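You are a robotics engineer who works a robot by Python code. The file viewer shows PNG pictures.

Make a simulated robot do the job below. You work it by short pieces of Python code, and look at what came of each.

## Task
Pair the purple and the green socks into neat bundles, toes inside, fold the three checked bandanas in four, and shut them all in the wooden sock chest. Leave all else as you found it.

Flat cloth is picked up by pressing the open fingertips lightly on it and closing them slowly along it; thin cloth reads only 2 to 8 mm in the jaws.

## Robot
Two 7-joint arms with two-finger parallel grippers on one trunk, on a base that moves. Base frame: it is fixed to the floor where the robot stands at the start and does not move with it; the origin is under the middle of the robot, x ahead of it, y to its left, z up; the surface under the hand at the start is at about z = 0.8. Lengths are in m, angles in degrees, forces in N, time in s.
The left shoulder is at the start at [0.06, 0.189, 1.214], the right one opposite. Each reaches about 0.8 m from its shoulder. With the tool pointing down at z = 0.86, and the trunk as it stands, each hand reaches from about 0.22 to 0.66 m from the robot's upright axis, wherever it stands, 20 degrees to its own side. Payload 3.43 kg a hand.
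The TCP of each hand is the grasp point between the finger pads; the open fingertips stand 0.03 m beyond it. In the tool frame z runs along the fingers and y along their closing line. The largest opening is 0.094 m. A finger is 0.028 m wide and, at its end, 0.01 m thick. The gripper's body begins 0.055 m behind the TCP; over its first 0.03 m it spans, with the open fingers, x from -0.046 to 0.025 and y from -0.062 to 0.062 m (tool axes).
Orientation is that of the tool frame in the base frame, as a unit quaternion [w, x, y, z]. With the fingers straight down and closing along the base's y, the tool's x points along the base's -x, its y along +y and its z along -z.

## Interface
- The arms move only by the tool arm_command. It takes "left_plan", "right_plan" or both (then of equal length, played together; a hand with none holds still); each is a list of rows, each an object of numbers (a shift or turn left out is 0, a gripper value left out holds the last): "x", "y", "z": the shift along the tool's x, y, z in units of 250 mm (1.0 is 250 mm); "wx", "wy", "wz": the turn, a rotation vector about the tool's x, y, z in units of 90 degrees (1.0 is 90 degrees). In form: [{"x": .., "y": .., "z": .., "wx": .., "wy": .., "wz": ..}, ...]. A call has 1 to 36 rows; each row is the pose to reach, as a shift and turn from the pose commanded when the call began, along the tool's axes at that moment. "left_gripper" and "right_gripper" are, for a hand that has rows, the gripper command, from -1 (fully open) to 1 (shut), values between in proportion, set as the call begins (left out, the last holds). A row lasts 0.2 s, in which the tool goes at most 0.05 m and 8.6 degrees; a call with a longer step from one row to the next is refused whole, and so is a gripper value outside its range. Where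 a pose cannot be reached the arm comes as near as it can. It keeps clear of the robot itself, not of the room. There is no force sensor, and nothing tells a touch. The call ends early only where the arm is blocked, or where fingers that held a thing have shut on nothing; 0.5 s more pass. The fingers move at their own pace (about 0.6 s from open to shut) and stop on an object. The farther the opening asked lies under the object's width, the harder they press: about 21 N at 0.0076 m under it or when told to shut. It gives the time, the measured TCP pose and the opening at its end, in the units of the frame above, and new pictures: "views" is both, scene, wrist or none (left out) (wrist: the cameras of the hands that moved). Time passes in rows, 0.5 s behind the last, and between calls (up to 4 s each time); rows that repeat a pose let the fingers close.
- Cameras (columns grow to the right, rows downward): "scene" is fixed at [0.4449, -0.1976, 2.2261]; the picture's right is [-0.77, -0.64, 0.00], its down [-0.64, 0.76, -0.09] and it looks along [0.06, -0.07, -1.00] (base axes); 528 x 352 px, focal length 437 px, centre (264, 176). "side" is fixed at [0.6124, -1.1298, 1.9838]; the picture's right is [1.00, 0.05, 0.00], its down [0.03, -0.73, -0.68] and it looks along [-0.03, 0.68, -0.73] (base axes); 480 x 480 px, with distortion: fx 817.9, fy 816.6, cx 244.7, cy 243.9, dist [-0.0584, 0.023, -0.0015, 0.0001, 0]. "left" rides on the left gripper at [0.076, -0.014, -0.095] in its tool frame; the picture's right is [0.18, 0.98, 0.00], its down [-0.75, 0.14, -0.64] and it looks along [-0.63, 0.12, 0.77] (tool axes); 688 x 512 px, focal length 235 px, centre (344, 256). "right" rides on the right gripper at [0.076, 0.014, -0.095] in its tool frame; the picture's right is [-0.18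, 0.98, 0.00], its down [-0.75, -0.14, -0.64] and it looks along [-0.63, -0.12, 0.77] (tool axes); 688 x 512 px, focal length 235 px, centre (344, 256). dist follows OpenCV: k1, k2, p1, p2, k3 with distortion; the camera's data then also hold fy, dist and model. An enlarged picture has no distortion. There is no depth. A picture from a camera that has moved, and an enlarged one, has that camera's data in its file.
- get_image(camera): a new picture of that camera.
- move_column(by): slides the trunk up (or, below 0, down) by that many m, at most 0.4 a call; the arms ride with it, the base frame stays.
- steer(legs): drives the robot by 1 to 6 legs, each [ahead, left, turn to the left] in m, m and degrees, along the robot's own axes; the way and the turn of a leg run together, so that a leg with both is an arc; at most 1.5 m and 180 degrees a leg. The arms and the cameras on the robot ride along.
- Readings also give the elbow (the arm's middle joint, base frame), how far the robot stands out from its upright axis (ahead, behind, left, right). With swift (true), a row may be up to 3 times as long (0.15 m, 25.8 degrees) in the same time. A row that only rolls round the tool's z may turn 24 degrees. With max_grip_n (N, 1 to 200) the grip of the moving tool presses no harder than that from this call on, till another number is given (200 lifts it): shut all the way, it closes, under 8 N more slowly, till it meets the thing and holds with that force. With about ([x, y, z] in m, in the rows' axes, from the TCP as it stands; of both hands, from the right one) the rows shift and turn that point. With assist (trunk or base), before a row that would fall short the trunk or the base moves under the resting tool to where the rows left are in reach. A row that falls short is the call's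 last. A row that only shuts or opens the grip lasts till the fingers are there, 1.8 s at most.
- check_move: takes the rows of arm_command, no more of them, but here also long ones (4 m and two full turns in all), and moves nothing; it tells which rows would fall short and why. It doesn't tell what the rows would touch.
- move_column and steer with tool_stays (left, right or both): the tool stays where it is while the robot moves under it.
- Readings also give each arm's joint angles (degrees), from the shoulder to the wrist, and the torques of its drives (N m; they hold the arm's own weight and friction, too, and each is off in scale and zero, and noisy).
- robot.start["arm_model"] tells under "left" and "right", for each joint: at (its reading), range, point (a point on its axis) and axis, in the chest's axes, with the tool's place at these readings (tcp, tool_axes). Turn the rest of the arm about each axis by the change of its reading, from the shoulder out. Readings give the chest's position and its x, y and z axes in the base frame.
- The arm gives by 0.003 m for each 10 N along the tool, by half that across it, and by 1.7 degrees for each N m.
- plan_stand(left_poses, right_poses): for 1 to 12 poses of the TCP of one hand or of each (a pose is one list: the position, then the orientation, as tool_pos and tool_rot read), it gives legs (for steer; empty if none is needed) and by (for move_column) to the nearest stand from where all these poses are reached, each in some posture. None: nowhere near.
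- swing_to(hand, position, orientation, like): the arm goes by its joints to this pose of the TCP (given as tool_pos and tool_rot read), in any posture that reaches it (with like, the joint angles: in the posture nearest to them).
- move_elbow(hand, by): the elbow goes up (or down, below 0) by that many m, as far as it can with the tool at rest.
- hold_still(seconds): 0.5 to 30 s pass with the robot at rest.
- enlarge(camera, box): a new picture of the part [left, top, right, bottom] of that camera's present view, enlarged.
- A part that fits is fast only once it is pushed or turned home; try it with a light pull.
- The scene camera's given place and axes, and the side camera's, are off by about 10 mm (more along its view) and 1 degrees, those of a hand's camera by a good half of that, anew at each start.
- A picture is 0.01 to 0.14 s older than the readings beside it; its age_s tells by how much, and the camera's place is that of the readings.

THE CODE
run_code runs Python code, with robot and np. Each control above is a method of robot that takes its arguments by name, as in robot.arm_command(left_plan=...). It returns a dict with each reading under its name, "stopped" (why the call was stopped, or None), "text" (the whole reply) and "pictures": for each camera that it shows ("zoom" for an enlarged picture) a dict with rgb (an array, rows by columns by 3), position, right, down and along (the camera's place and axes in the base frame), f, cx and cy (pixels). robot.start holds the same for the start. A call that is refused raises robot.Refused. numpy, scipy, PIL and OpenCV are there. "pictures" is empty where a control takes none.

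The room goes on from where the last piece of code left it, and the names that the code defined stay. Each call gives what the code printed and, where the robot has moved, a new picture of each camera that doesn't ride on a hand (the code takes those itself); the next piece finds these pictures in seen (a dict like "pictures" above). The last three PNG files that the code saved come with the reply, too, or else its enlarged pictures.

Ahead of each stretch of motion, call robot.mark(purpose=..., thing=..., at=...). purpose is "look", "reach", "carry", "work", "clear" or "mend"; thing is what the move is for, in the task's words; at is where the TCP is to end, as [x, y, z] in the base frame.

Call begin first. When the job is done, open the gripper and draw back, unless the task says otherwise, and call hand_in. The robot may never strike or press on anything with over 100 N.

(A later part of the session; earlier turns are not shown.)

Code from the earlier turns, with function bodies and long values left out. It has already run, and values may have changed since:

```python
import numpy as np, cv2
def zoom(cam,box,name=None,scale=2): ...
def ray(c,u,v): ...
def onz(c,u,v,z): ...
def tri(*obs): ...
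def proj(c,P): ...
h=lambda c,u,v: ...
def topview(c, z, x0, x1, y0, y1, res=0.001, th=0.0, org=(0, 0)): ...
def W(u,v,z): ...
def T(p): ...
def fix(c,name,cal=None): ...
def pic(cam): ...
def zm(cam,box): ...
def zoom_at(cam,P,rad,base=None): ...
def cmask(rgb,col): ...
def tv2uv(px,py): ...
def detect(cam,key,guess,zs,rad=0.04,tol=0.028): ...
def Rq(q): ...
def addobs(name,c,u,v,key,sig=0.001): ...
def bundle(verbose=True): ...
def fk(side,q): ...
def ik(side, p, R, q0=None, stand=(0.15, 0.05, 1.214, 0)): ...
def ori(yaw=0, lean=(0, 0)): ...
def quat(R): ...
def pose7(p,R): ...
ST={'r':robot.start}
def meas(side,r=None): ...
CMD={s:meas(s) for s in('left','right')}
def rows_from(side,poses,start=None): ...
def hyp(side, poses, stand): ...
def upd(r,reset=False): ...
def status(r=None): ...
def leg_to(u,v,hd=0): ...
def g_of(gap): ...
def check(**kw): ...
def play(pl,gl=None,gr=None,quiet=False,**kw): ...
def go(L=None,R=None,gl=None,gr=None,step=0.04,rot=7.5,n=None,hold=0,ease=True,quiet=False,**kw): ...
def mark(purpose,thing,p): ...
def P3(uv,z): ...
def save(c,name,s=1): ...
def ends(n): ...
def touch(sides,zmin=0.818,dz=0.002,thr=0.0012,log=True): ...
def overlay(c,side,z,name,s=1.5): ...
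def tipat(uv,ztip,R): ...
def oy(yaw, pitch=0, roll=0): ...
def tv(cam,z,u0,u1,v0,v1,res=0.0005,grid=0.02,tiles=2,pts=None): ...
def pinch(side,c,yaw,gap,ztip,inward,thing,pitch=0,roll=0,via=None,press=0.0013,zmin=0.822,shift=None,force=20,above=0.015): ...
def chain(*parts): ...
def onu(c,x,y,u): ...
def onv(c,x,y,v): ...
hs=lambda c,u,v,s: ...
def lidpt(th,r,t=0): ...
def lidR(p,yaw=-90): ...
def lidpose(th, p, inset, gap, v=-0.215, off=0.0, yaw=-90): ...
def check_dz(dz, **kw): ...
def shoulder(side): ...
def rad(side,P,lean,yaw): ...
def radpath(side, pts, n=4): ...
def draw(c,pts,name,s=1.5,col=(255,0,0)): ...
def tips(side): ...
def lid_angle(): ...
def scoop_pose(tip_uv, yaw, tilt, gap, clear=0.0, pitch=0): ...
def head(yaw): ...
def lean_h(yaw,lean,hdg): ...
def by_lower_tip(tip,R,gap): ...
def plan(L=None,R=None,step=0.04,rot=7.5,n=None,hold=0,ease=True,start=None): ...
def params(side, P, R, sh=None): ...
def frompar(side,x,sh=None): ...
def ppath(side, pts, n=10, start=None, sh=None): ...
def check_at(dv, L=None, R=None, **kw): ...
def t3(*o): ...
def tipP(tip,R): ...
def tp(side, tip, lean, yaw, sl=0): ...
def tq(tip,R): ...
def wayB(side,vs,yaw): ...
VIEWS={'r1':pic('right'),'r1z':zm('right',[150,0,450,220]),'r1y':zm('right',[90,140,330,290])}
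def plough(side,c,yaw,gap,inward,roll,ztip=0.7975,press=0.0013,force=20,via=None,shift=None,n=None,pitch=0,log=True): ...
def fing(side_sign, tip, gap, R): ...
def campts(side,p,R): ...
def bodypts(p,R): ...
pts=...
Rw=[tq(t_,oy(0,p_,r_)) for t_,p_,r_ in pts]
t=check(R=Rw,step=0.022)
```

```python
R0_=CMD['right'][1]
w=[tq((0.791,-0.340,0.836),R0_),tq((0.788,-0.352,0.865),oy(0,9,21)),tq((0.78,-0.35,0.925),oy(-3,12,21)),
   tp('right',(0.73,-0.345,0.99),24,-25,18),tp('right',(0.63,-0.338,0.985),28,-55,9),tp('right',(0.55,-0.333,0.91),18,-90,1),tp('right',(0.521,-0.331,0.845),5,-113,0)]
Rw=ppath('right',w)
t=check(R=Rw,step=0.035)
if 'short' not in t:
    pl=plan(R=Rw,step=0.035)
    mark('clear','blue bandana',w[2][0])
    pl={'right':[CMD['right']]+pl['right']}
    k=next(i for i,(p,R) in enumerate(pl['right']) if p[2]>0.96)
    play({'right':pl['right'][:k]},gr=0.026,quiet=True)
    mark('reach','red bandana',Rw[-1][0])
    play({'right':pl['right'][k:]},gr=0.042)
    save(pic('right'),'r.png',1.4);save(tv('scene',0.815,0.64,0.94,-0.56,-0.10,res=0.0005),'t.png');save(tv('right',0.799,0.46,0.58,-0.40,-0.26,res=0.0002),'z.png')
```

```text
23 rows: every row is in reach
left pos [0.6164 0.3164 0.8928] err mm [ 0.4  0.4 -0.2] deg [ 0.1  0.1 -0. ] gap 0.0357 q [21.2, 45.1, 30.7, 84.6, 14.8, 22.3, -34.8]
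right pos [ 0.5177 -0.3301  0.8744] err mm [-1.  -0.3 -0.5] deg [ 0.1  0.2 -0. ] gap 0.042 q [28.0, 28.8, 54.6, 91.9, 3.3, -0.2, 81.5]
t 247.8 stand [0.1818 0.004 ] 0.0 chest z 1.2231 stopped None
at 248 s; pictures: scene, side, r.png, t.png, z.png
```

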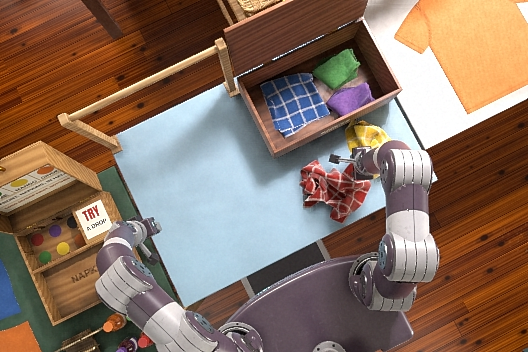

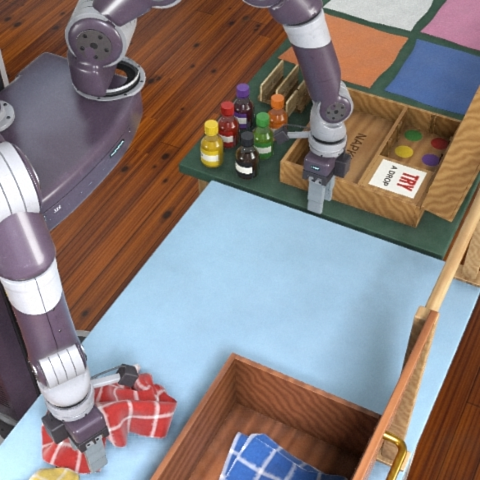

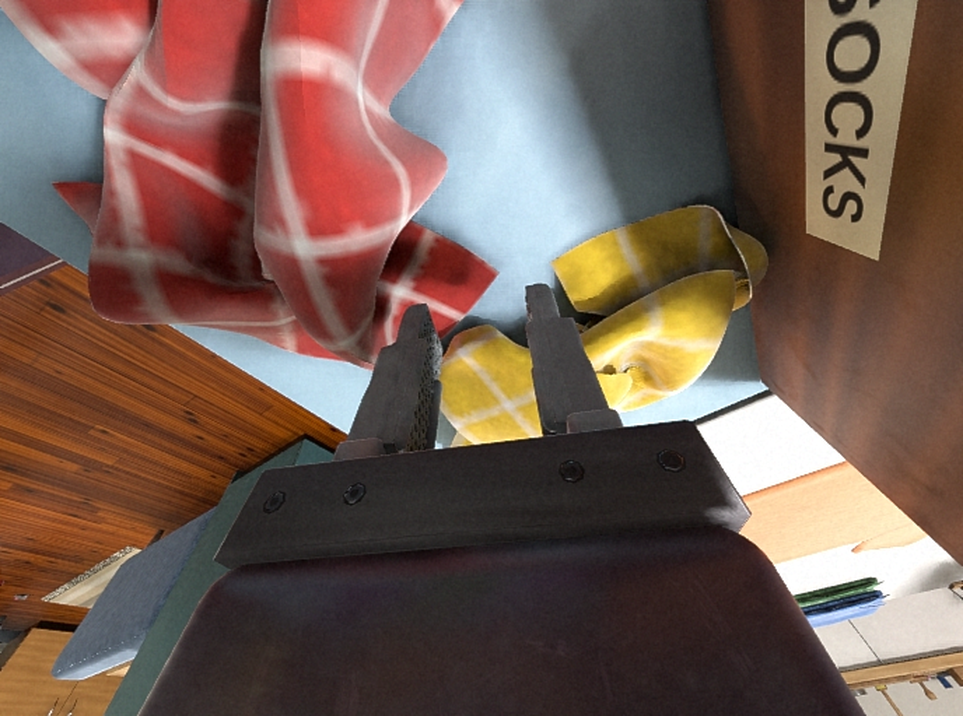

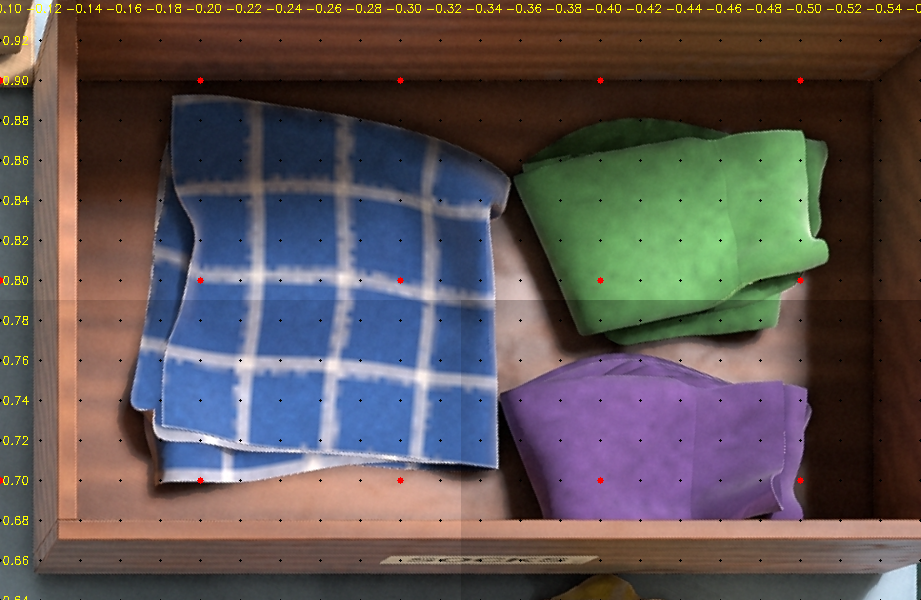

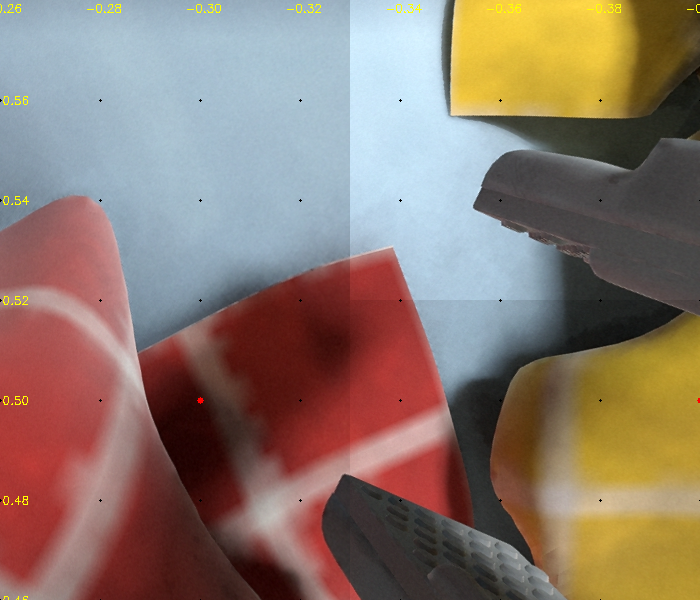

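```python
VIEWS['y2']=zm('right',[310,130,560,330])
plough('right',(0.5153,-0.331),-117,0.042,(-0.891,0.454),-1.2,ztip=0.7975,force=25)
save(zm('right',[260,130,420,260]),'r.png',1.4);save(zm('side',[50,410,130,480]),'z.png',2)
```

```text
first touch err 1.7 [ 0.5141 -0.3321  0.8292]
left pos [0.616  0.3167 0.8928] err mm [-0.   0.7 -0.2] deg [ 0. -0.  0.] gap 0.0357 q [21.2, 45.2, 29.1, 86.1, 14.8, 22.3, -34.8]
right pos [ 0.4988 -0.324   0.8297] err mm [-0.1 -1.3  1.9] deg [-0.1  0.1  0.2] gap 0.0018 q [28.6, 36.8, 56.1, 84.8, -3.6, 3.6, 91.5]
t 249.9 stand [0.1818 0.004 ] 0.0 chest z 1.2195 stopped None
at 250 s; pictures: scene, side, r.png, z.png
```

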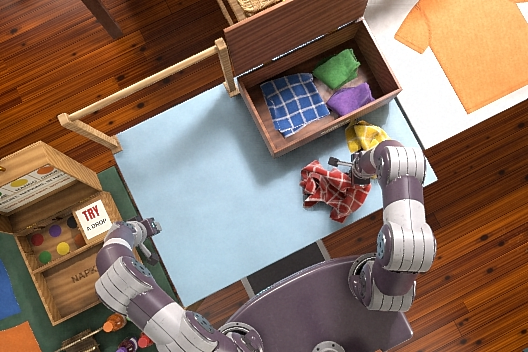

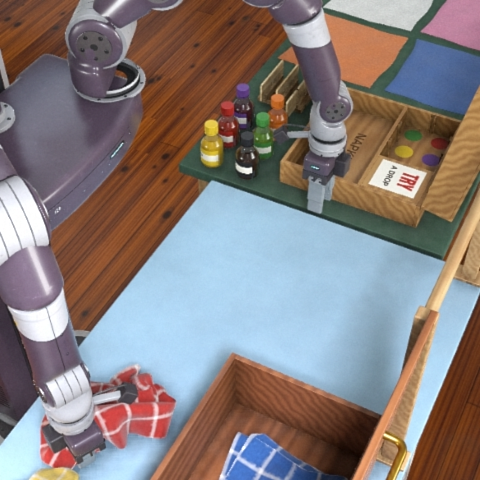

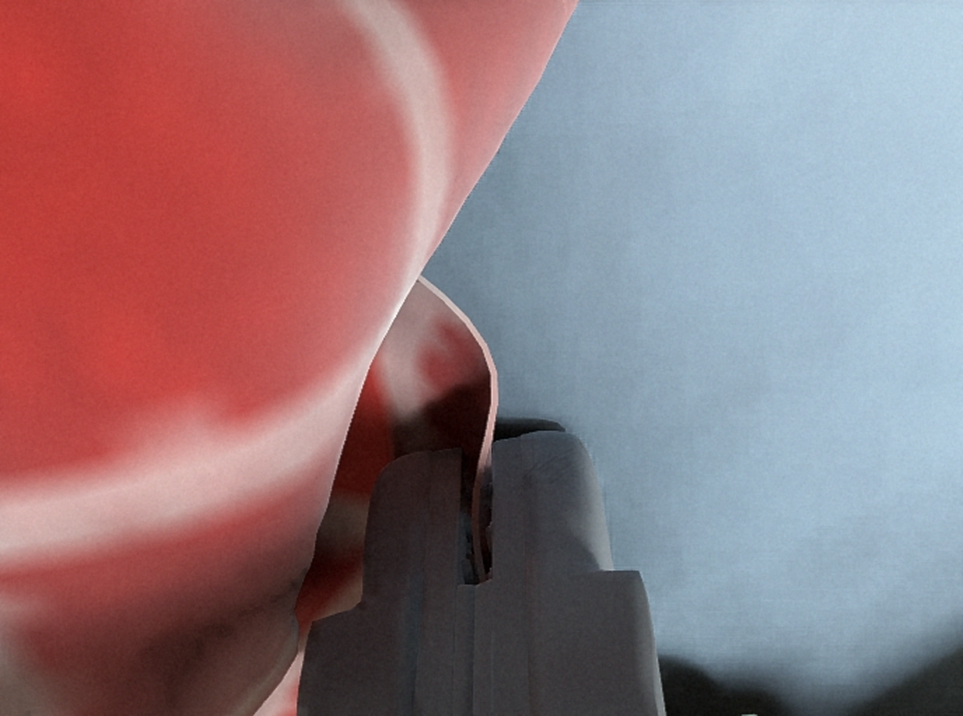

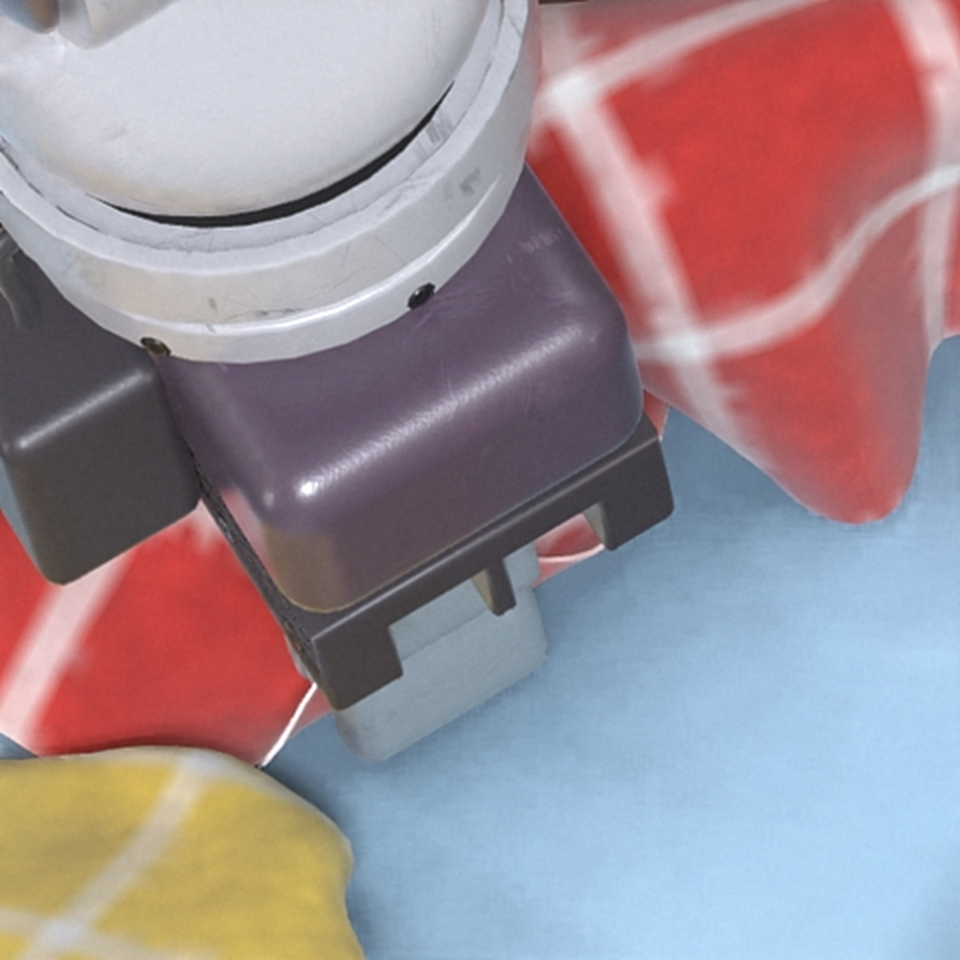

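```python
def inpl(side,tip,lean,j7=90):
    d=np.array(tip[:2])-shoulder(side)[:2];hd=np.degrees(np.arctan2(d[1],d[0]))
    return tp(side,tip,lean,hd-j7)
w=[inpl('right',(0.50,-0.315,0.86),3),inpl('right',(0.515,-0.275,0.98),16),inpl('right',(0.55,-0.19,1.14),36),inpl('right',(0.595,-0.08,1.27),54),inpl('right',(0.615,-0.02,1.315),60)]
Rw=ppath('right',w)
t=check(R=Rw,step=0.042)
q=np.array(ST['r']['right_joint angles'])
for p,R in Rw[9::10]:
    q,e=ik('right',p,R,q,stand=(0.182,0.004,1.219,0));print(q.round(0),round(e,4))
```

```text
17 rows: right hand would fall short: row 11, 12, 13, 14, 15 (row 11: joint 2, 4 at its end (1 is at the shoulder); short by 0.009 m and 1.0 degrees; another posture of the arm reaches the last pose; with assist the robot looks for a place from which the rows are in reach)
[ 27.  27.  50. 101.   3.  -1.  88.] 0.0
[ 18.   8.  35. 130.   1.  -9.  89.] 0.0
[  1. -16.  15. 146.  29.  -1.  62.] 0.0
[-17. -17.  -1. 143. -22.   2. 112.] 0.0
[-24. -16.   3. 133. -34.   1. 125.] 0.0
at 250 s; pictures: scene, side
```

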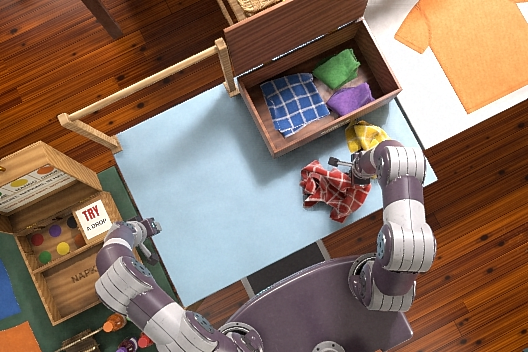

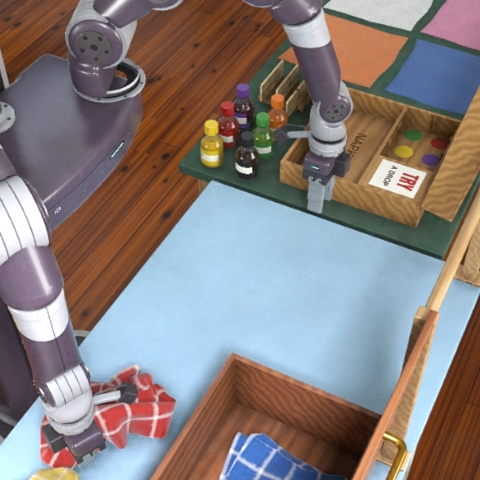

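```python
w=[inpl('right',(0.505,-0.315,0.86),0),inpl('right',(0.53,-0.275,0.98),2),inpl('right',(0.57,-0.19,1.14),14),inpl('right',(0.605,-0.08,1.27),30),inpl('right',(0.62,-0.02,1.315),38)]
Rw=ppath('right',w)
t=check(R=Rw,step=0.042)
q=np.array(ST['r']['right_joint angles'])
for p,R in Rw[9::10]:
    q,e=ik('right',p,R,q,stand=(0.182,0.004,1.219,0));print(q.round(0),round(e,4))
if 'short' not in t:
    mark('carry','red bandana',Rw[-1][0])
    go(R=Rw,step=0.042)
    save(pic('side'),'z.png',2);save(pic('right'),'r.png',1.4);save(pic('left'),'l.png',1.4)
```

```text
17 rows: every row is in reach
[26. 27. 50. 97. -0.  5. 91.] 0.0
[ 17.  10.  38. 112.  -0.  18.  91.] 0.0
[  1.  -6.  19. 120.  -0.  34.  91.] 0.0
[-16. -11.   8. 113.  -0.  40.  91.] 0.0
[-23. -10.   6. 108.  -0.  37.  91.] 0.0
left pos [0.616  0.3172 0.8927] err mm [-0.   1.2 -0.3] deg [ 0. -0.  0.] gap 0.0357 q [21.1, 46.3, 28.5, 86.0, 15.0, 22.0, -35.0]
right pos [ 0.6011 -0.0286  1.3374] err mm [-1.9 -1.4 -1.2] deg [-0.   0.2  0.2] gap 0.0018 q [-23.2, -17.2, 19.2, 102.2, 0.3, 37.9, 89.6]
t 254.3 stand [0.1818 0.004 ] 0.0 chest z 1.2237 stopped None
at 256 s; pictures: scene, side, z.png, r.png, l.png
```

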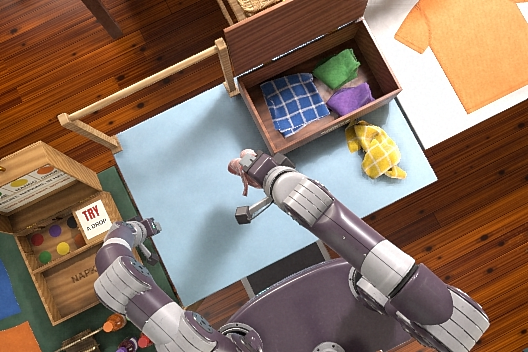

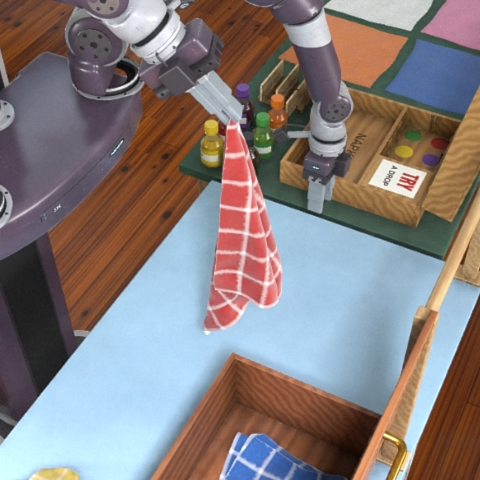

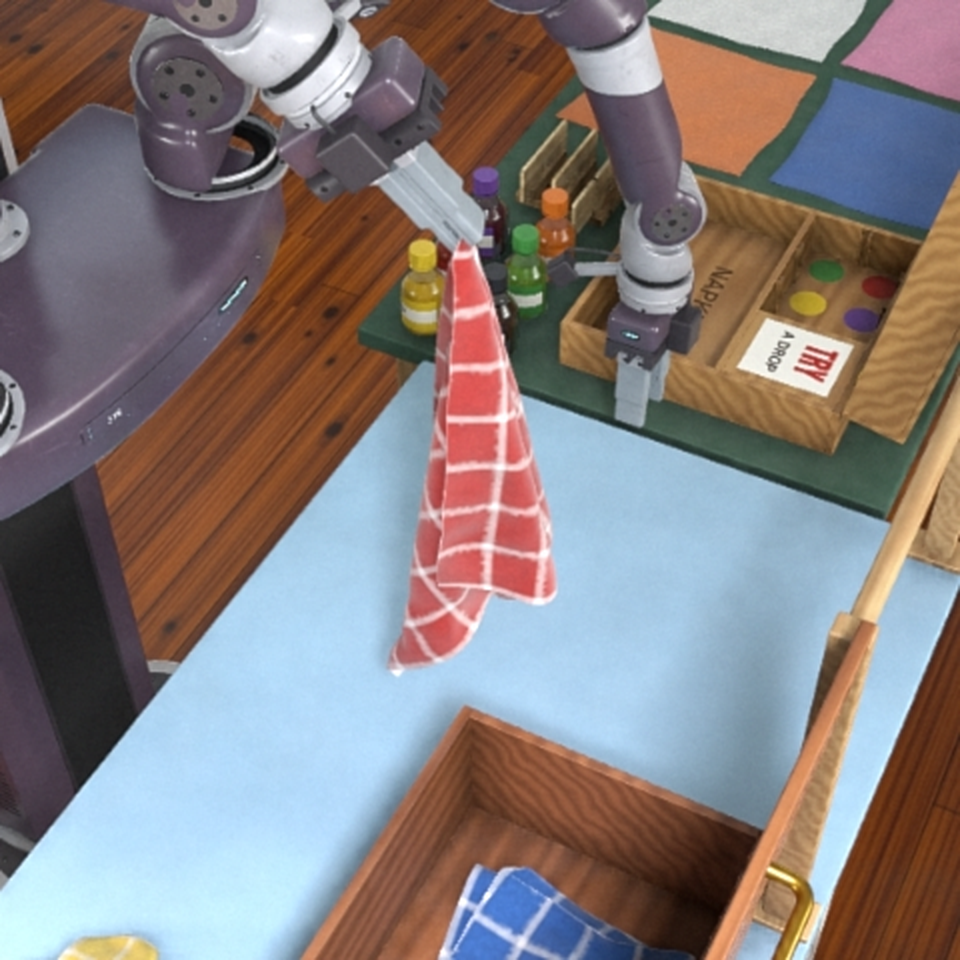

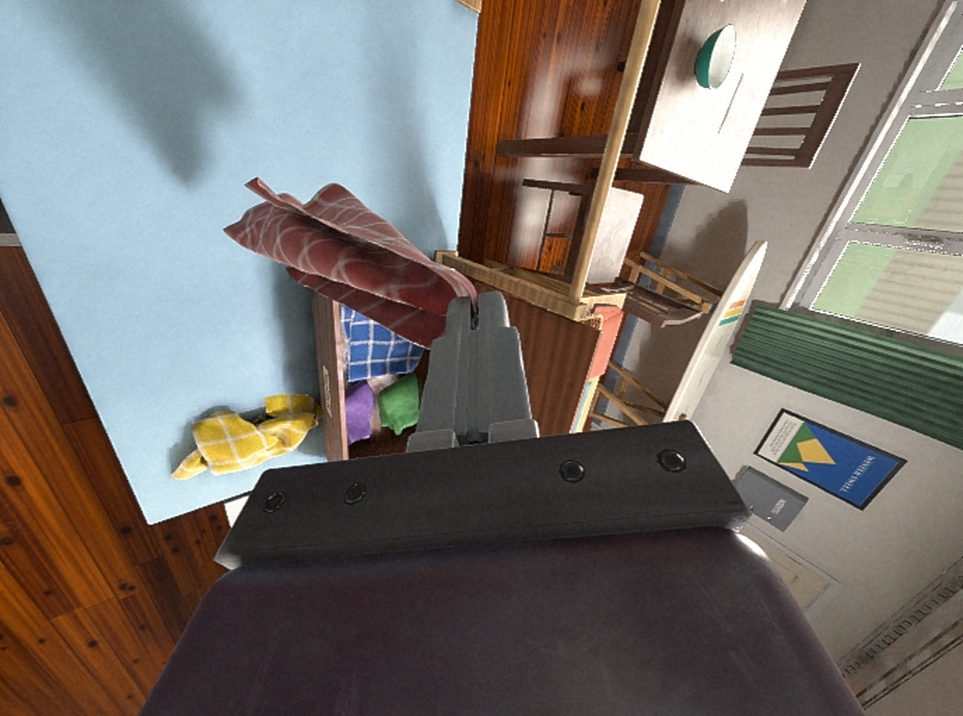

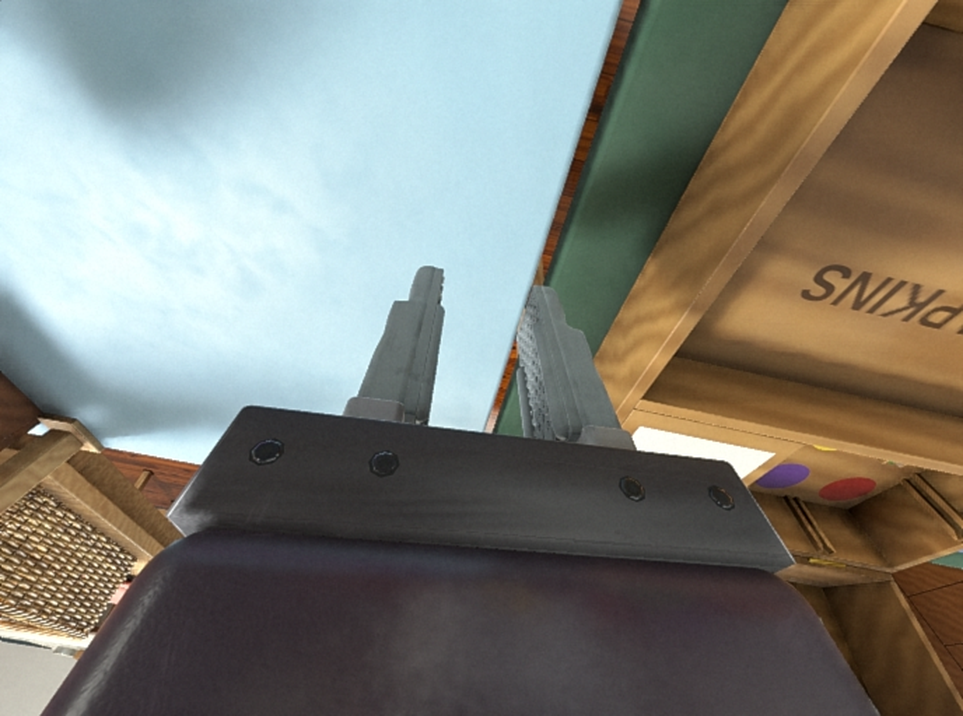

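```python
zs=zm('side',[170,200,310,350]);zr=zm('right',[145,110,345,260]);zc=zm('scene',[215,140,275,205])
save(zs,'z.png',2);save(zr,'r.png',1.5);save(zc,'t.png',2)
print(zs['rgb'].shape,zr['rgb'].shape,zc['rgb'].shape)
```

```text
(480, 480, 3) (512, 688, 3) (352, 528, 3)
at 257 s; pictures: z.png, r.png, t.png
```

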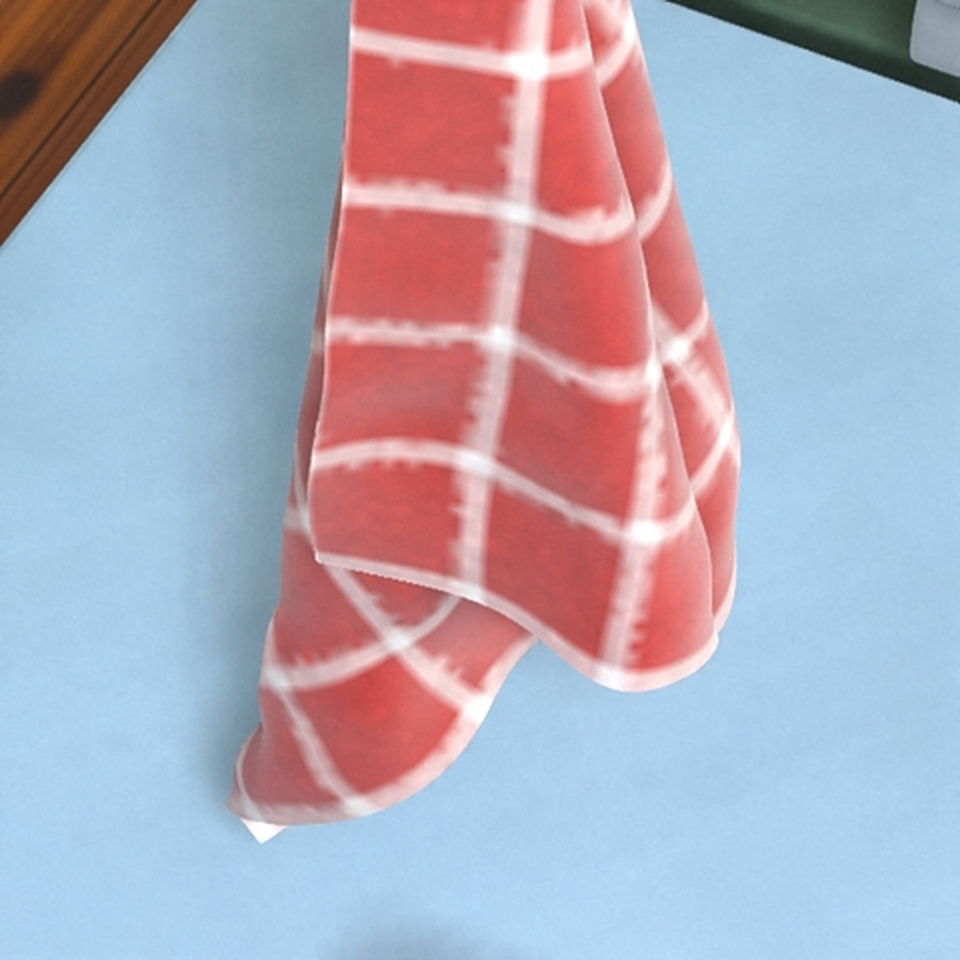

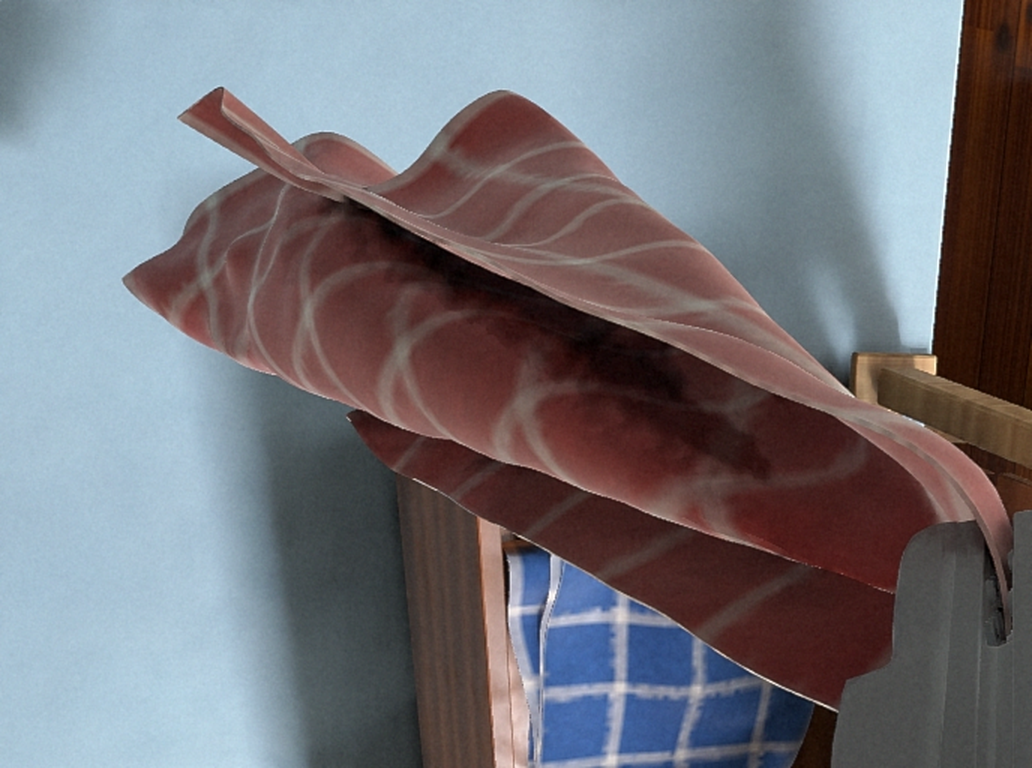

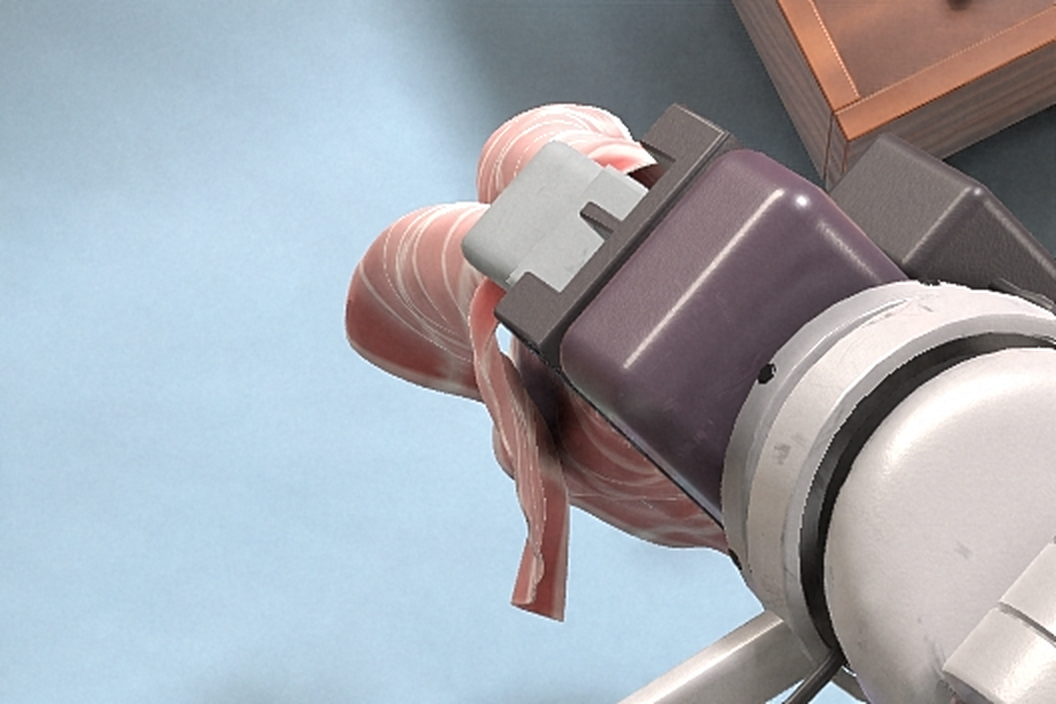

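```python
print('cornerA',t3(hs(zr,179,118,1.5),hs(zc,565,622,2)))
print('A other',t3(hs(zr,221,87,1.5),hs(zc,512,604,2)))
print('cornerB',t3(hs(zr,347,415,1.5),hs(zs,318,557,2)))
print('far corner',t3(hs(zr,122,280,1.5),hs(zs,230,803,2)))
print('lobe',t3(hs(zr,503,90,1.5),hs(zc,347,325,2)))
for z in (0.96,0.98,1.0): print(z,T(onz(*hs(zc,565,622,2),z)).round(3),T(onz(*hs(zc,512,604,2),z)).round(3),T(onz(*hs(zc,520,480,2),z)).round(3),T(onz(*hs(zc,480,400,2),z)).round(3),T(onz(*hs(zr,179,118,1.5),z)).round(3),T(onz(*hs(zr,221,87,1.5),z)).round(3))
save(zm('right',[160,115,230,170]),'r.png',1.5);save(zm('scene',[232,168,258,202]),'t.png',2)
```

```text
cornerA (array([0.5699, 0.0087, 0.963 ]), array([0.1, 0.1]))
A other (array([0.5787, 0.0187, 0.9854]), array([0.1, 0.1]))
cornerB (array([ 0.5985, -0.0664,  1.0054]), array([1.3, 1.3]))
far corner (array([ 0.556 , -0.0498,  0.8625]), array([1.7, 1.7]))
lobe (array([0.6714, 0.0273, 0.9269]), array([0.9, 0.9]))
0.96 [0.57  0.009 0.96 ] [0.581 0.019 0.96 ] [0.609 0.003 0.96 ] [0.633 0.003 0.96 ] [0.57  0.009 0.96 ] [0.582 0.018 0.96 ]
0.98 [0.569 0.009 0.98 ] [0.579 0.019 0.98 ] [0.607 0.003 0.98 ] [0.631 0.003 0.98 ] [0.568 0.009 0.98 ] [0.579 0.018 0.98 ]
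1.0 [0.568 0.009 1.   ] [0.578 0.019 1.   ] [0.605 0.003 1.   ] [0.628 0.003 1.   ] [0.566 0.01  1.   ] [0.577 0.019 1.   ]
at 257 s; pictures: r.png, t.png
```

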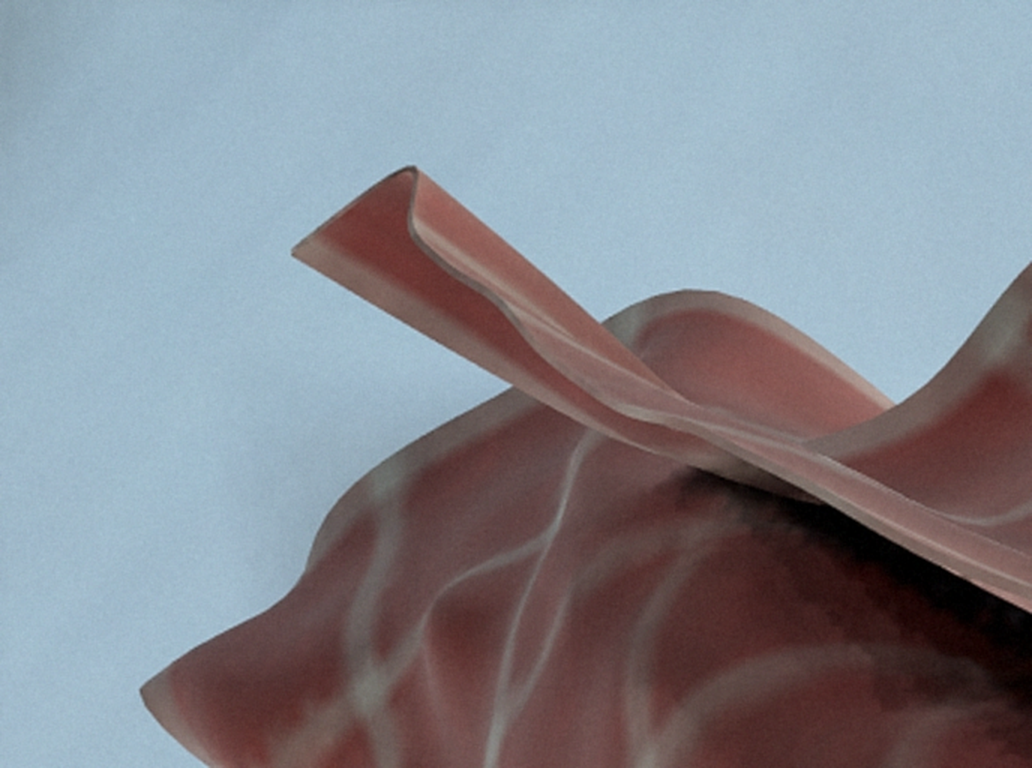

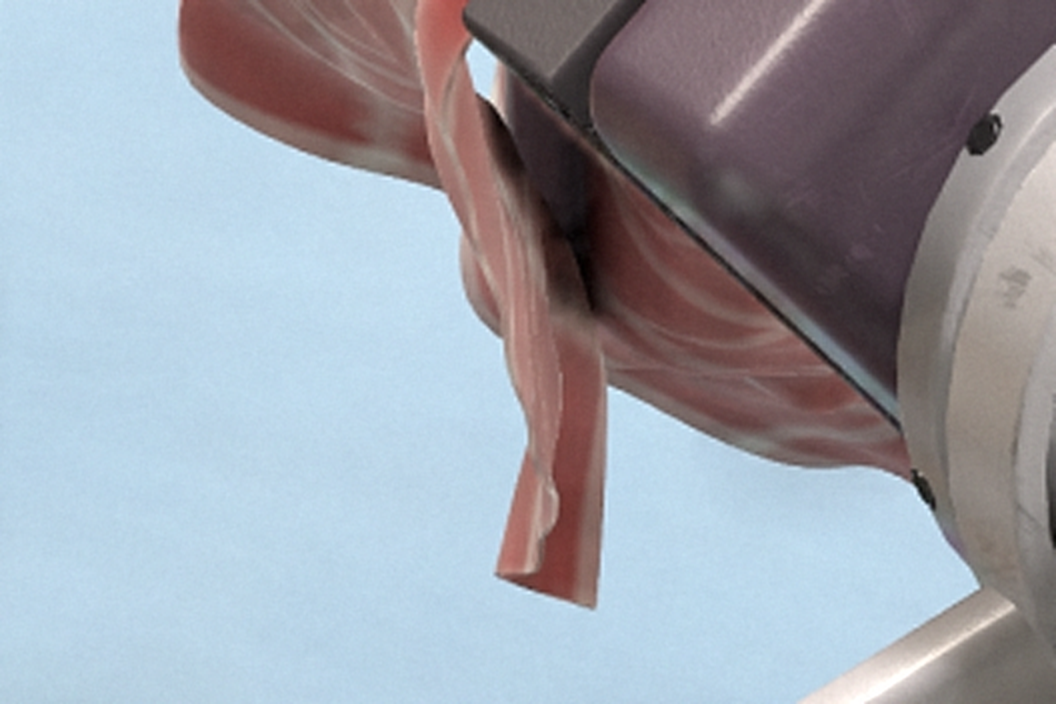

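```python
Rw=ppath('right',[inpl('right',(0.70,-0.015,1.318),42),inpl('right',(0.785,-0.01,1.32),46),inpl('right',(0.79,-0.01,1.32),46)])
Lw=ppath('left',[tp('left',(0.66,0.26,0.91),25,0),tp('left',(0.68,0.16,0.975),55,-8),tp('left',(0.675,0.05,1.005),76,-18)])
t=check(L=Lw,R=Rw,step=0.035)
for s,w_ in(('left',Lw),('right',Rw)):
    q=np.array(ST['r'][s+'_joint angles'])
    for p,R in w_[4::5]:
        q,e=ik(s,p,R,q,stand=(0.182,0.004,1.219,0));print(s,q.round(0),round(e,4))
```

```text
13 rows: every row is in reach
left [ 15.  36.  36.  91.  22.   6. -36.] 0.0
left [  9.  29.  40.  99.  -1. -14.  -8.] 0.0
left [  3.  24.  45. 107.  -1. -35.  -5.] 0.0
left [ -4.  21.  51. 108.  -1. -56.  -3.] 0.0
left [-10.  22.  58. 105.  -1. -70.  -1.] 0.0
left [-18.  25.  63.  99.  -1. -83.   1.] 0.0
right [-22.  -9.  17.  96.  -0.  36.  91.] 0.0
right [-20.  -3.  16.  91.  -1.  34.  91.] 0.0
right [-19.   5.  14.  85.  -1.  32.  91.] 0.0
right [-18.  13.  11.  78.  -0.  32.  91.] 0.0
right [-18.  13.  11.  77.  -0.  32.  91.] 0.0
right [-18.  14.  11.  77.  -0.  32.  91.] 0.0
at 257 s; pictures: scene, side
```

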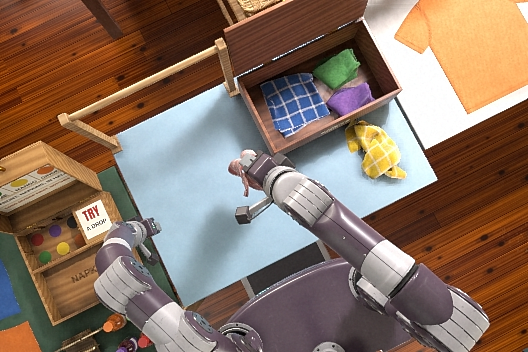

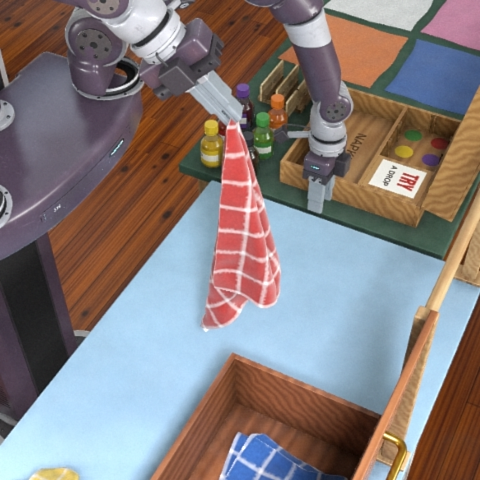

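```python
mark('reach','red bandana',Lw[-1][0])
go(L=Lw,R=Rw,step=0.035,gl=0.04)
save(pic('side'),'z.png',2);save(pic('right'),'r.png',1.4);save(pic('left'),'l.png',1.4)
```

```text
left pos [0.6471 0.0606 1.012 ] err mm [-0.4  1.2 -0.3] deg [0.  0.  0.2] gap 0.0396 q [-18.1, 10.8, 84.2, 83.6, -0.3, -74.7, 0.7]
right pos [ 0.7674 -0.0163  1.3397] err mm [-2.   0.1 -1.1] deg [-0.2  0.3  0.3] gap 0.0018 q [-17.8, 11.3, 14.5, 76.4, -0.1, 32.0, 89.9]
t 261.6 stand [0.1818 0.004 ] 0.0 chest z 1.2239 stopped None
at 263 s; pictures: scene, side, z.png, r.png, l.png
```

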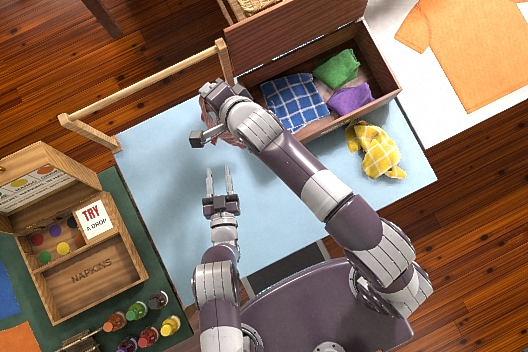

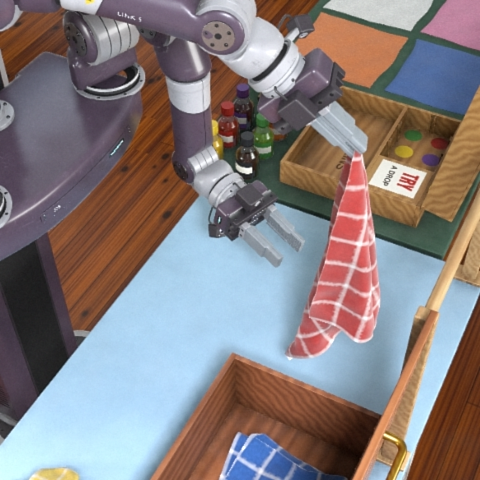

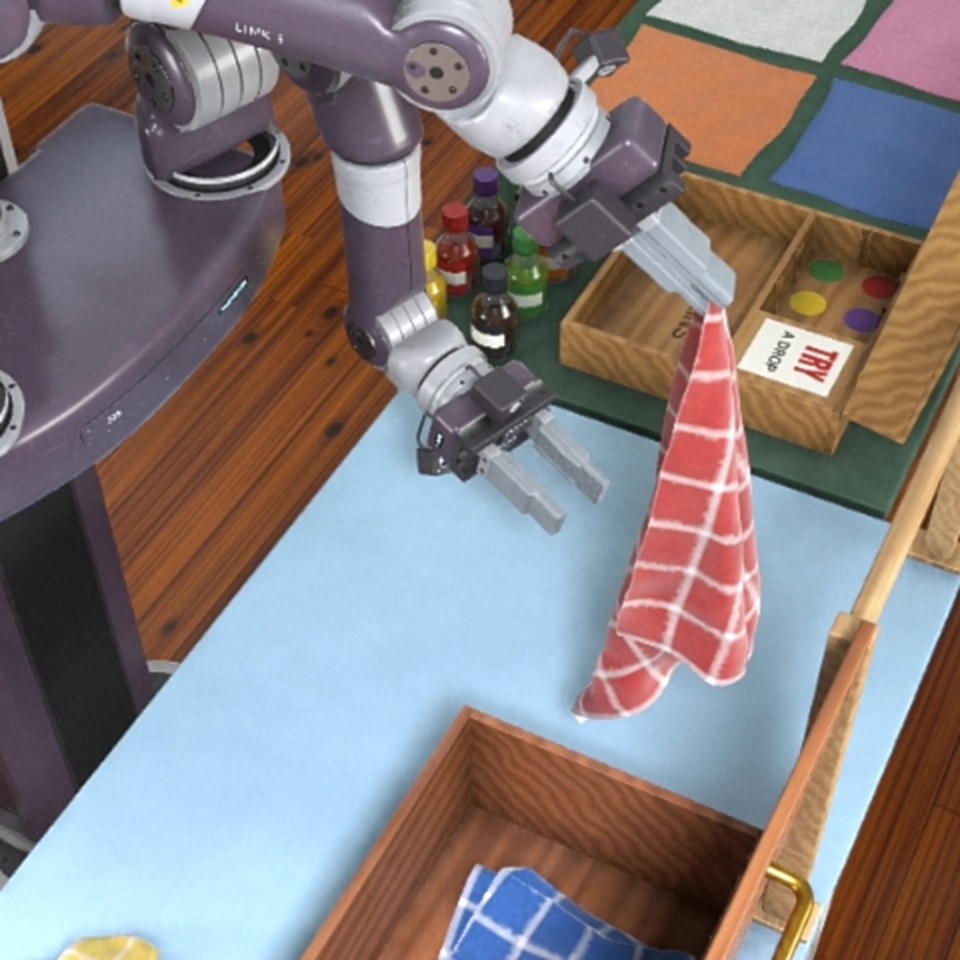

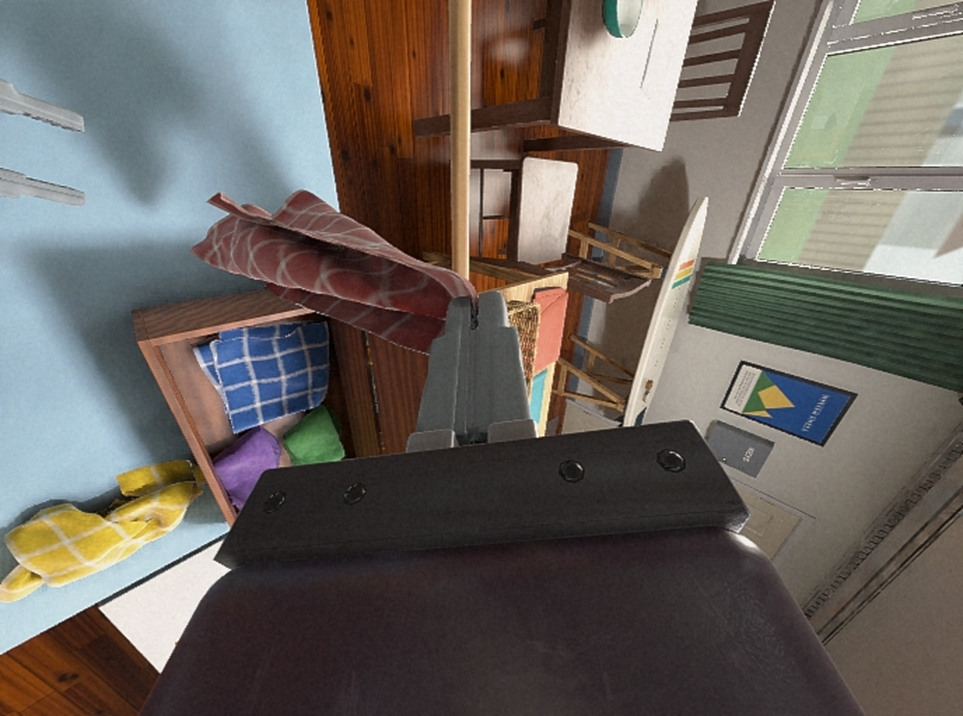

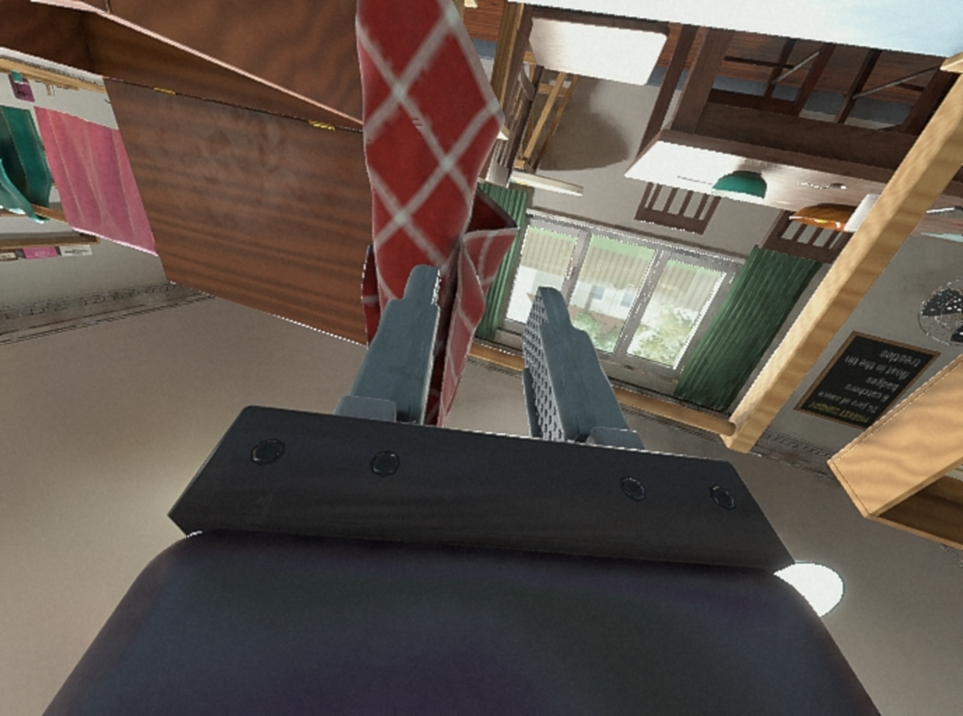

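```python
zl=zm('left',[280,120,410,270]);zr=zm('right',[120,110,250,205])
save(zl,'l.png',1.5);save(zr,'r.png',1.5);save(zm('scene',[185,95,255,190]),'t.png',2)
```

```text
at 264 s; pictures: l.png, r.png, t.png
```

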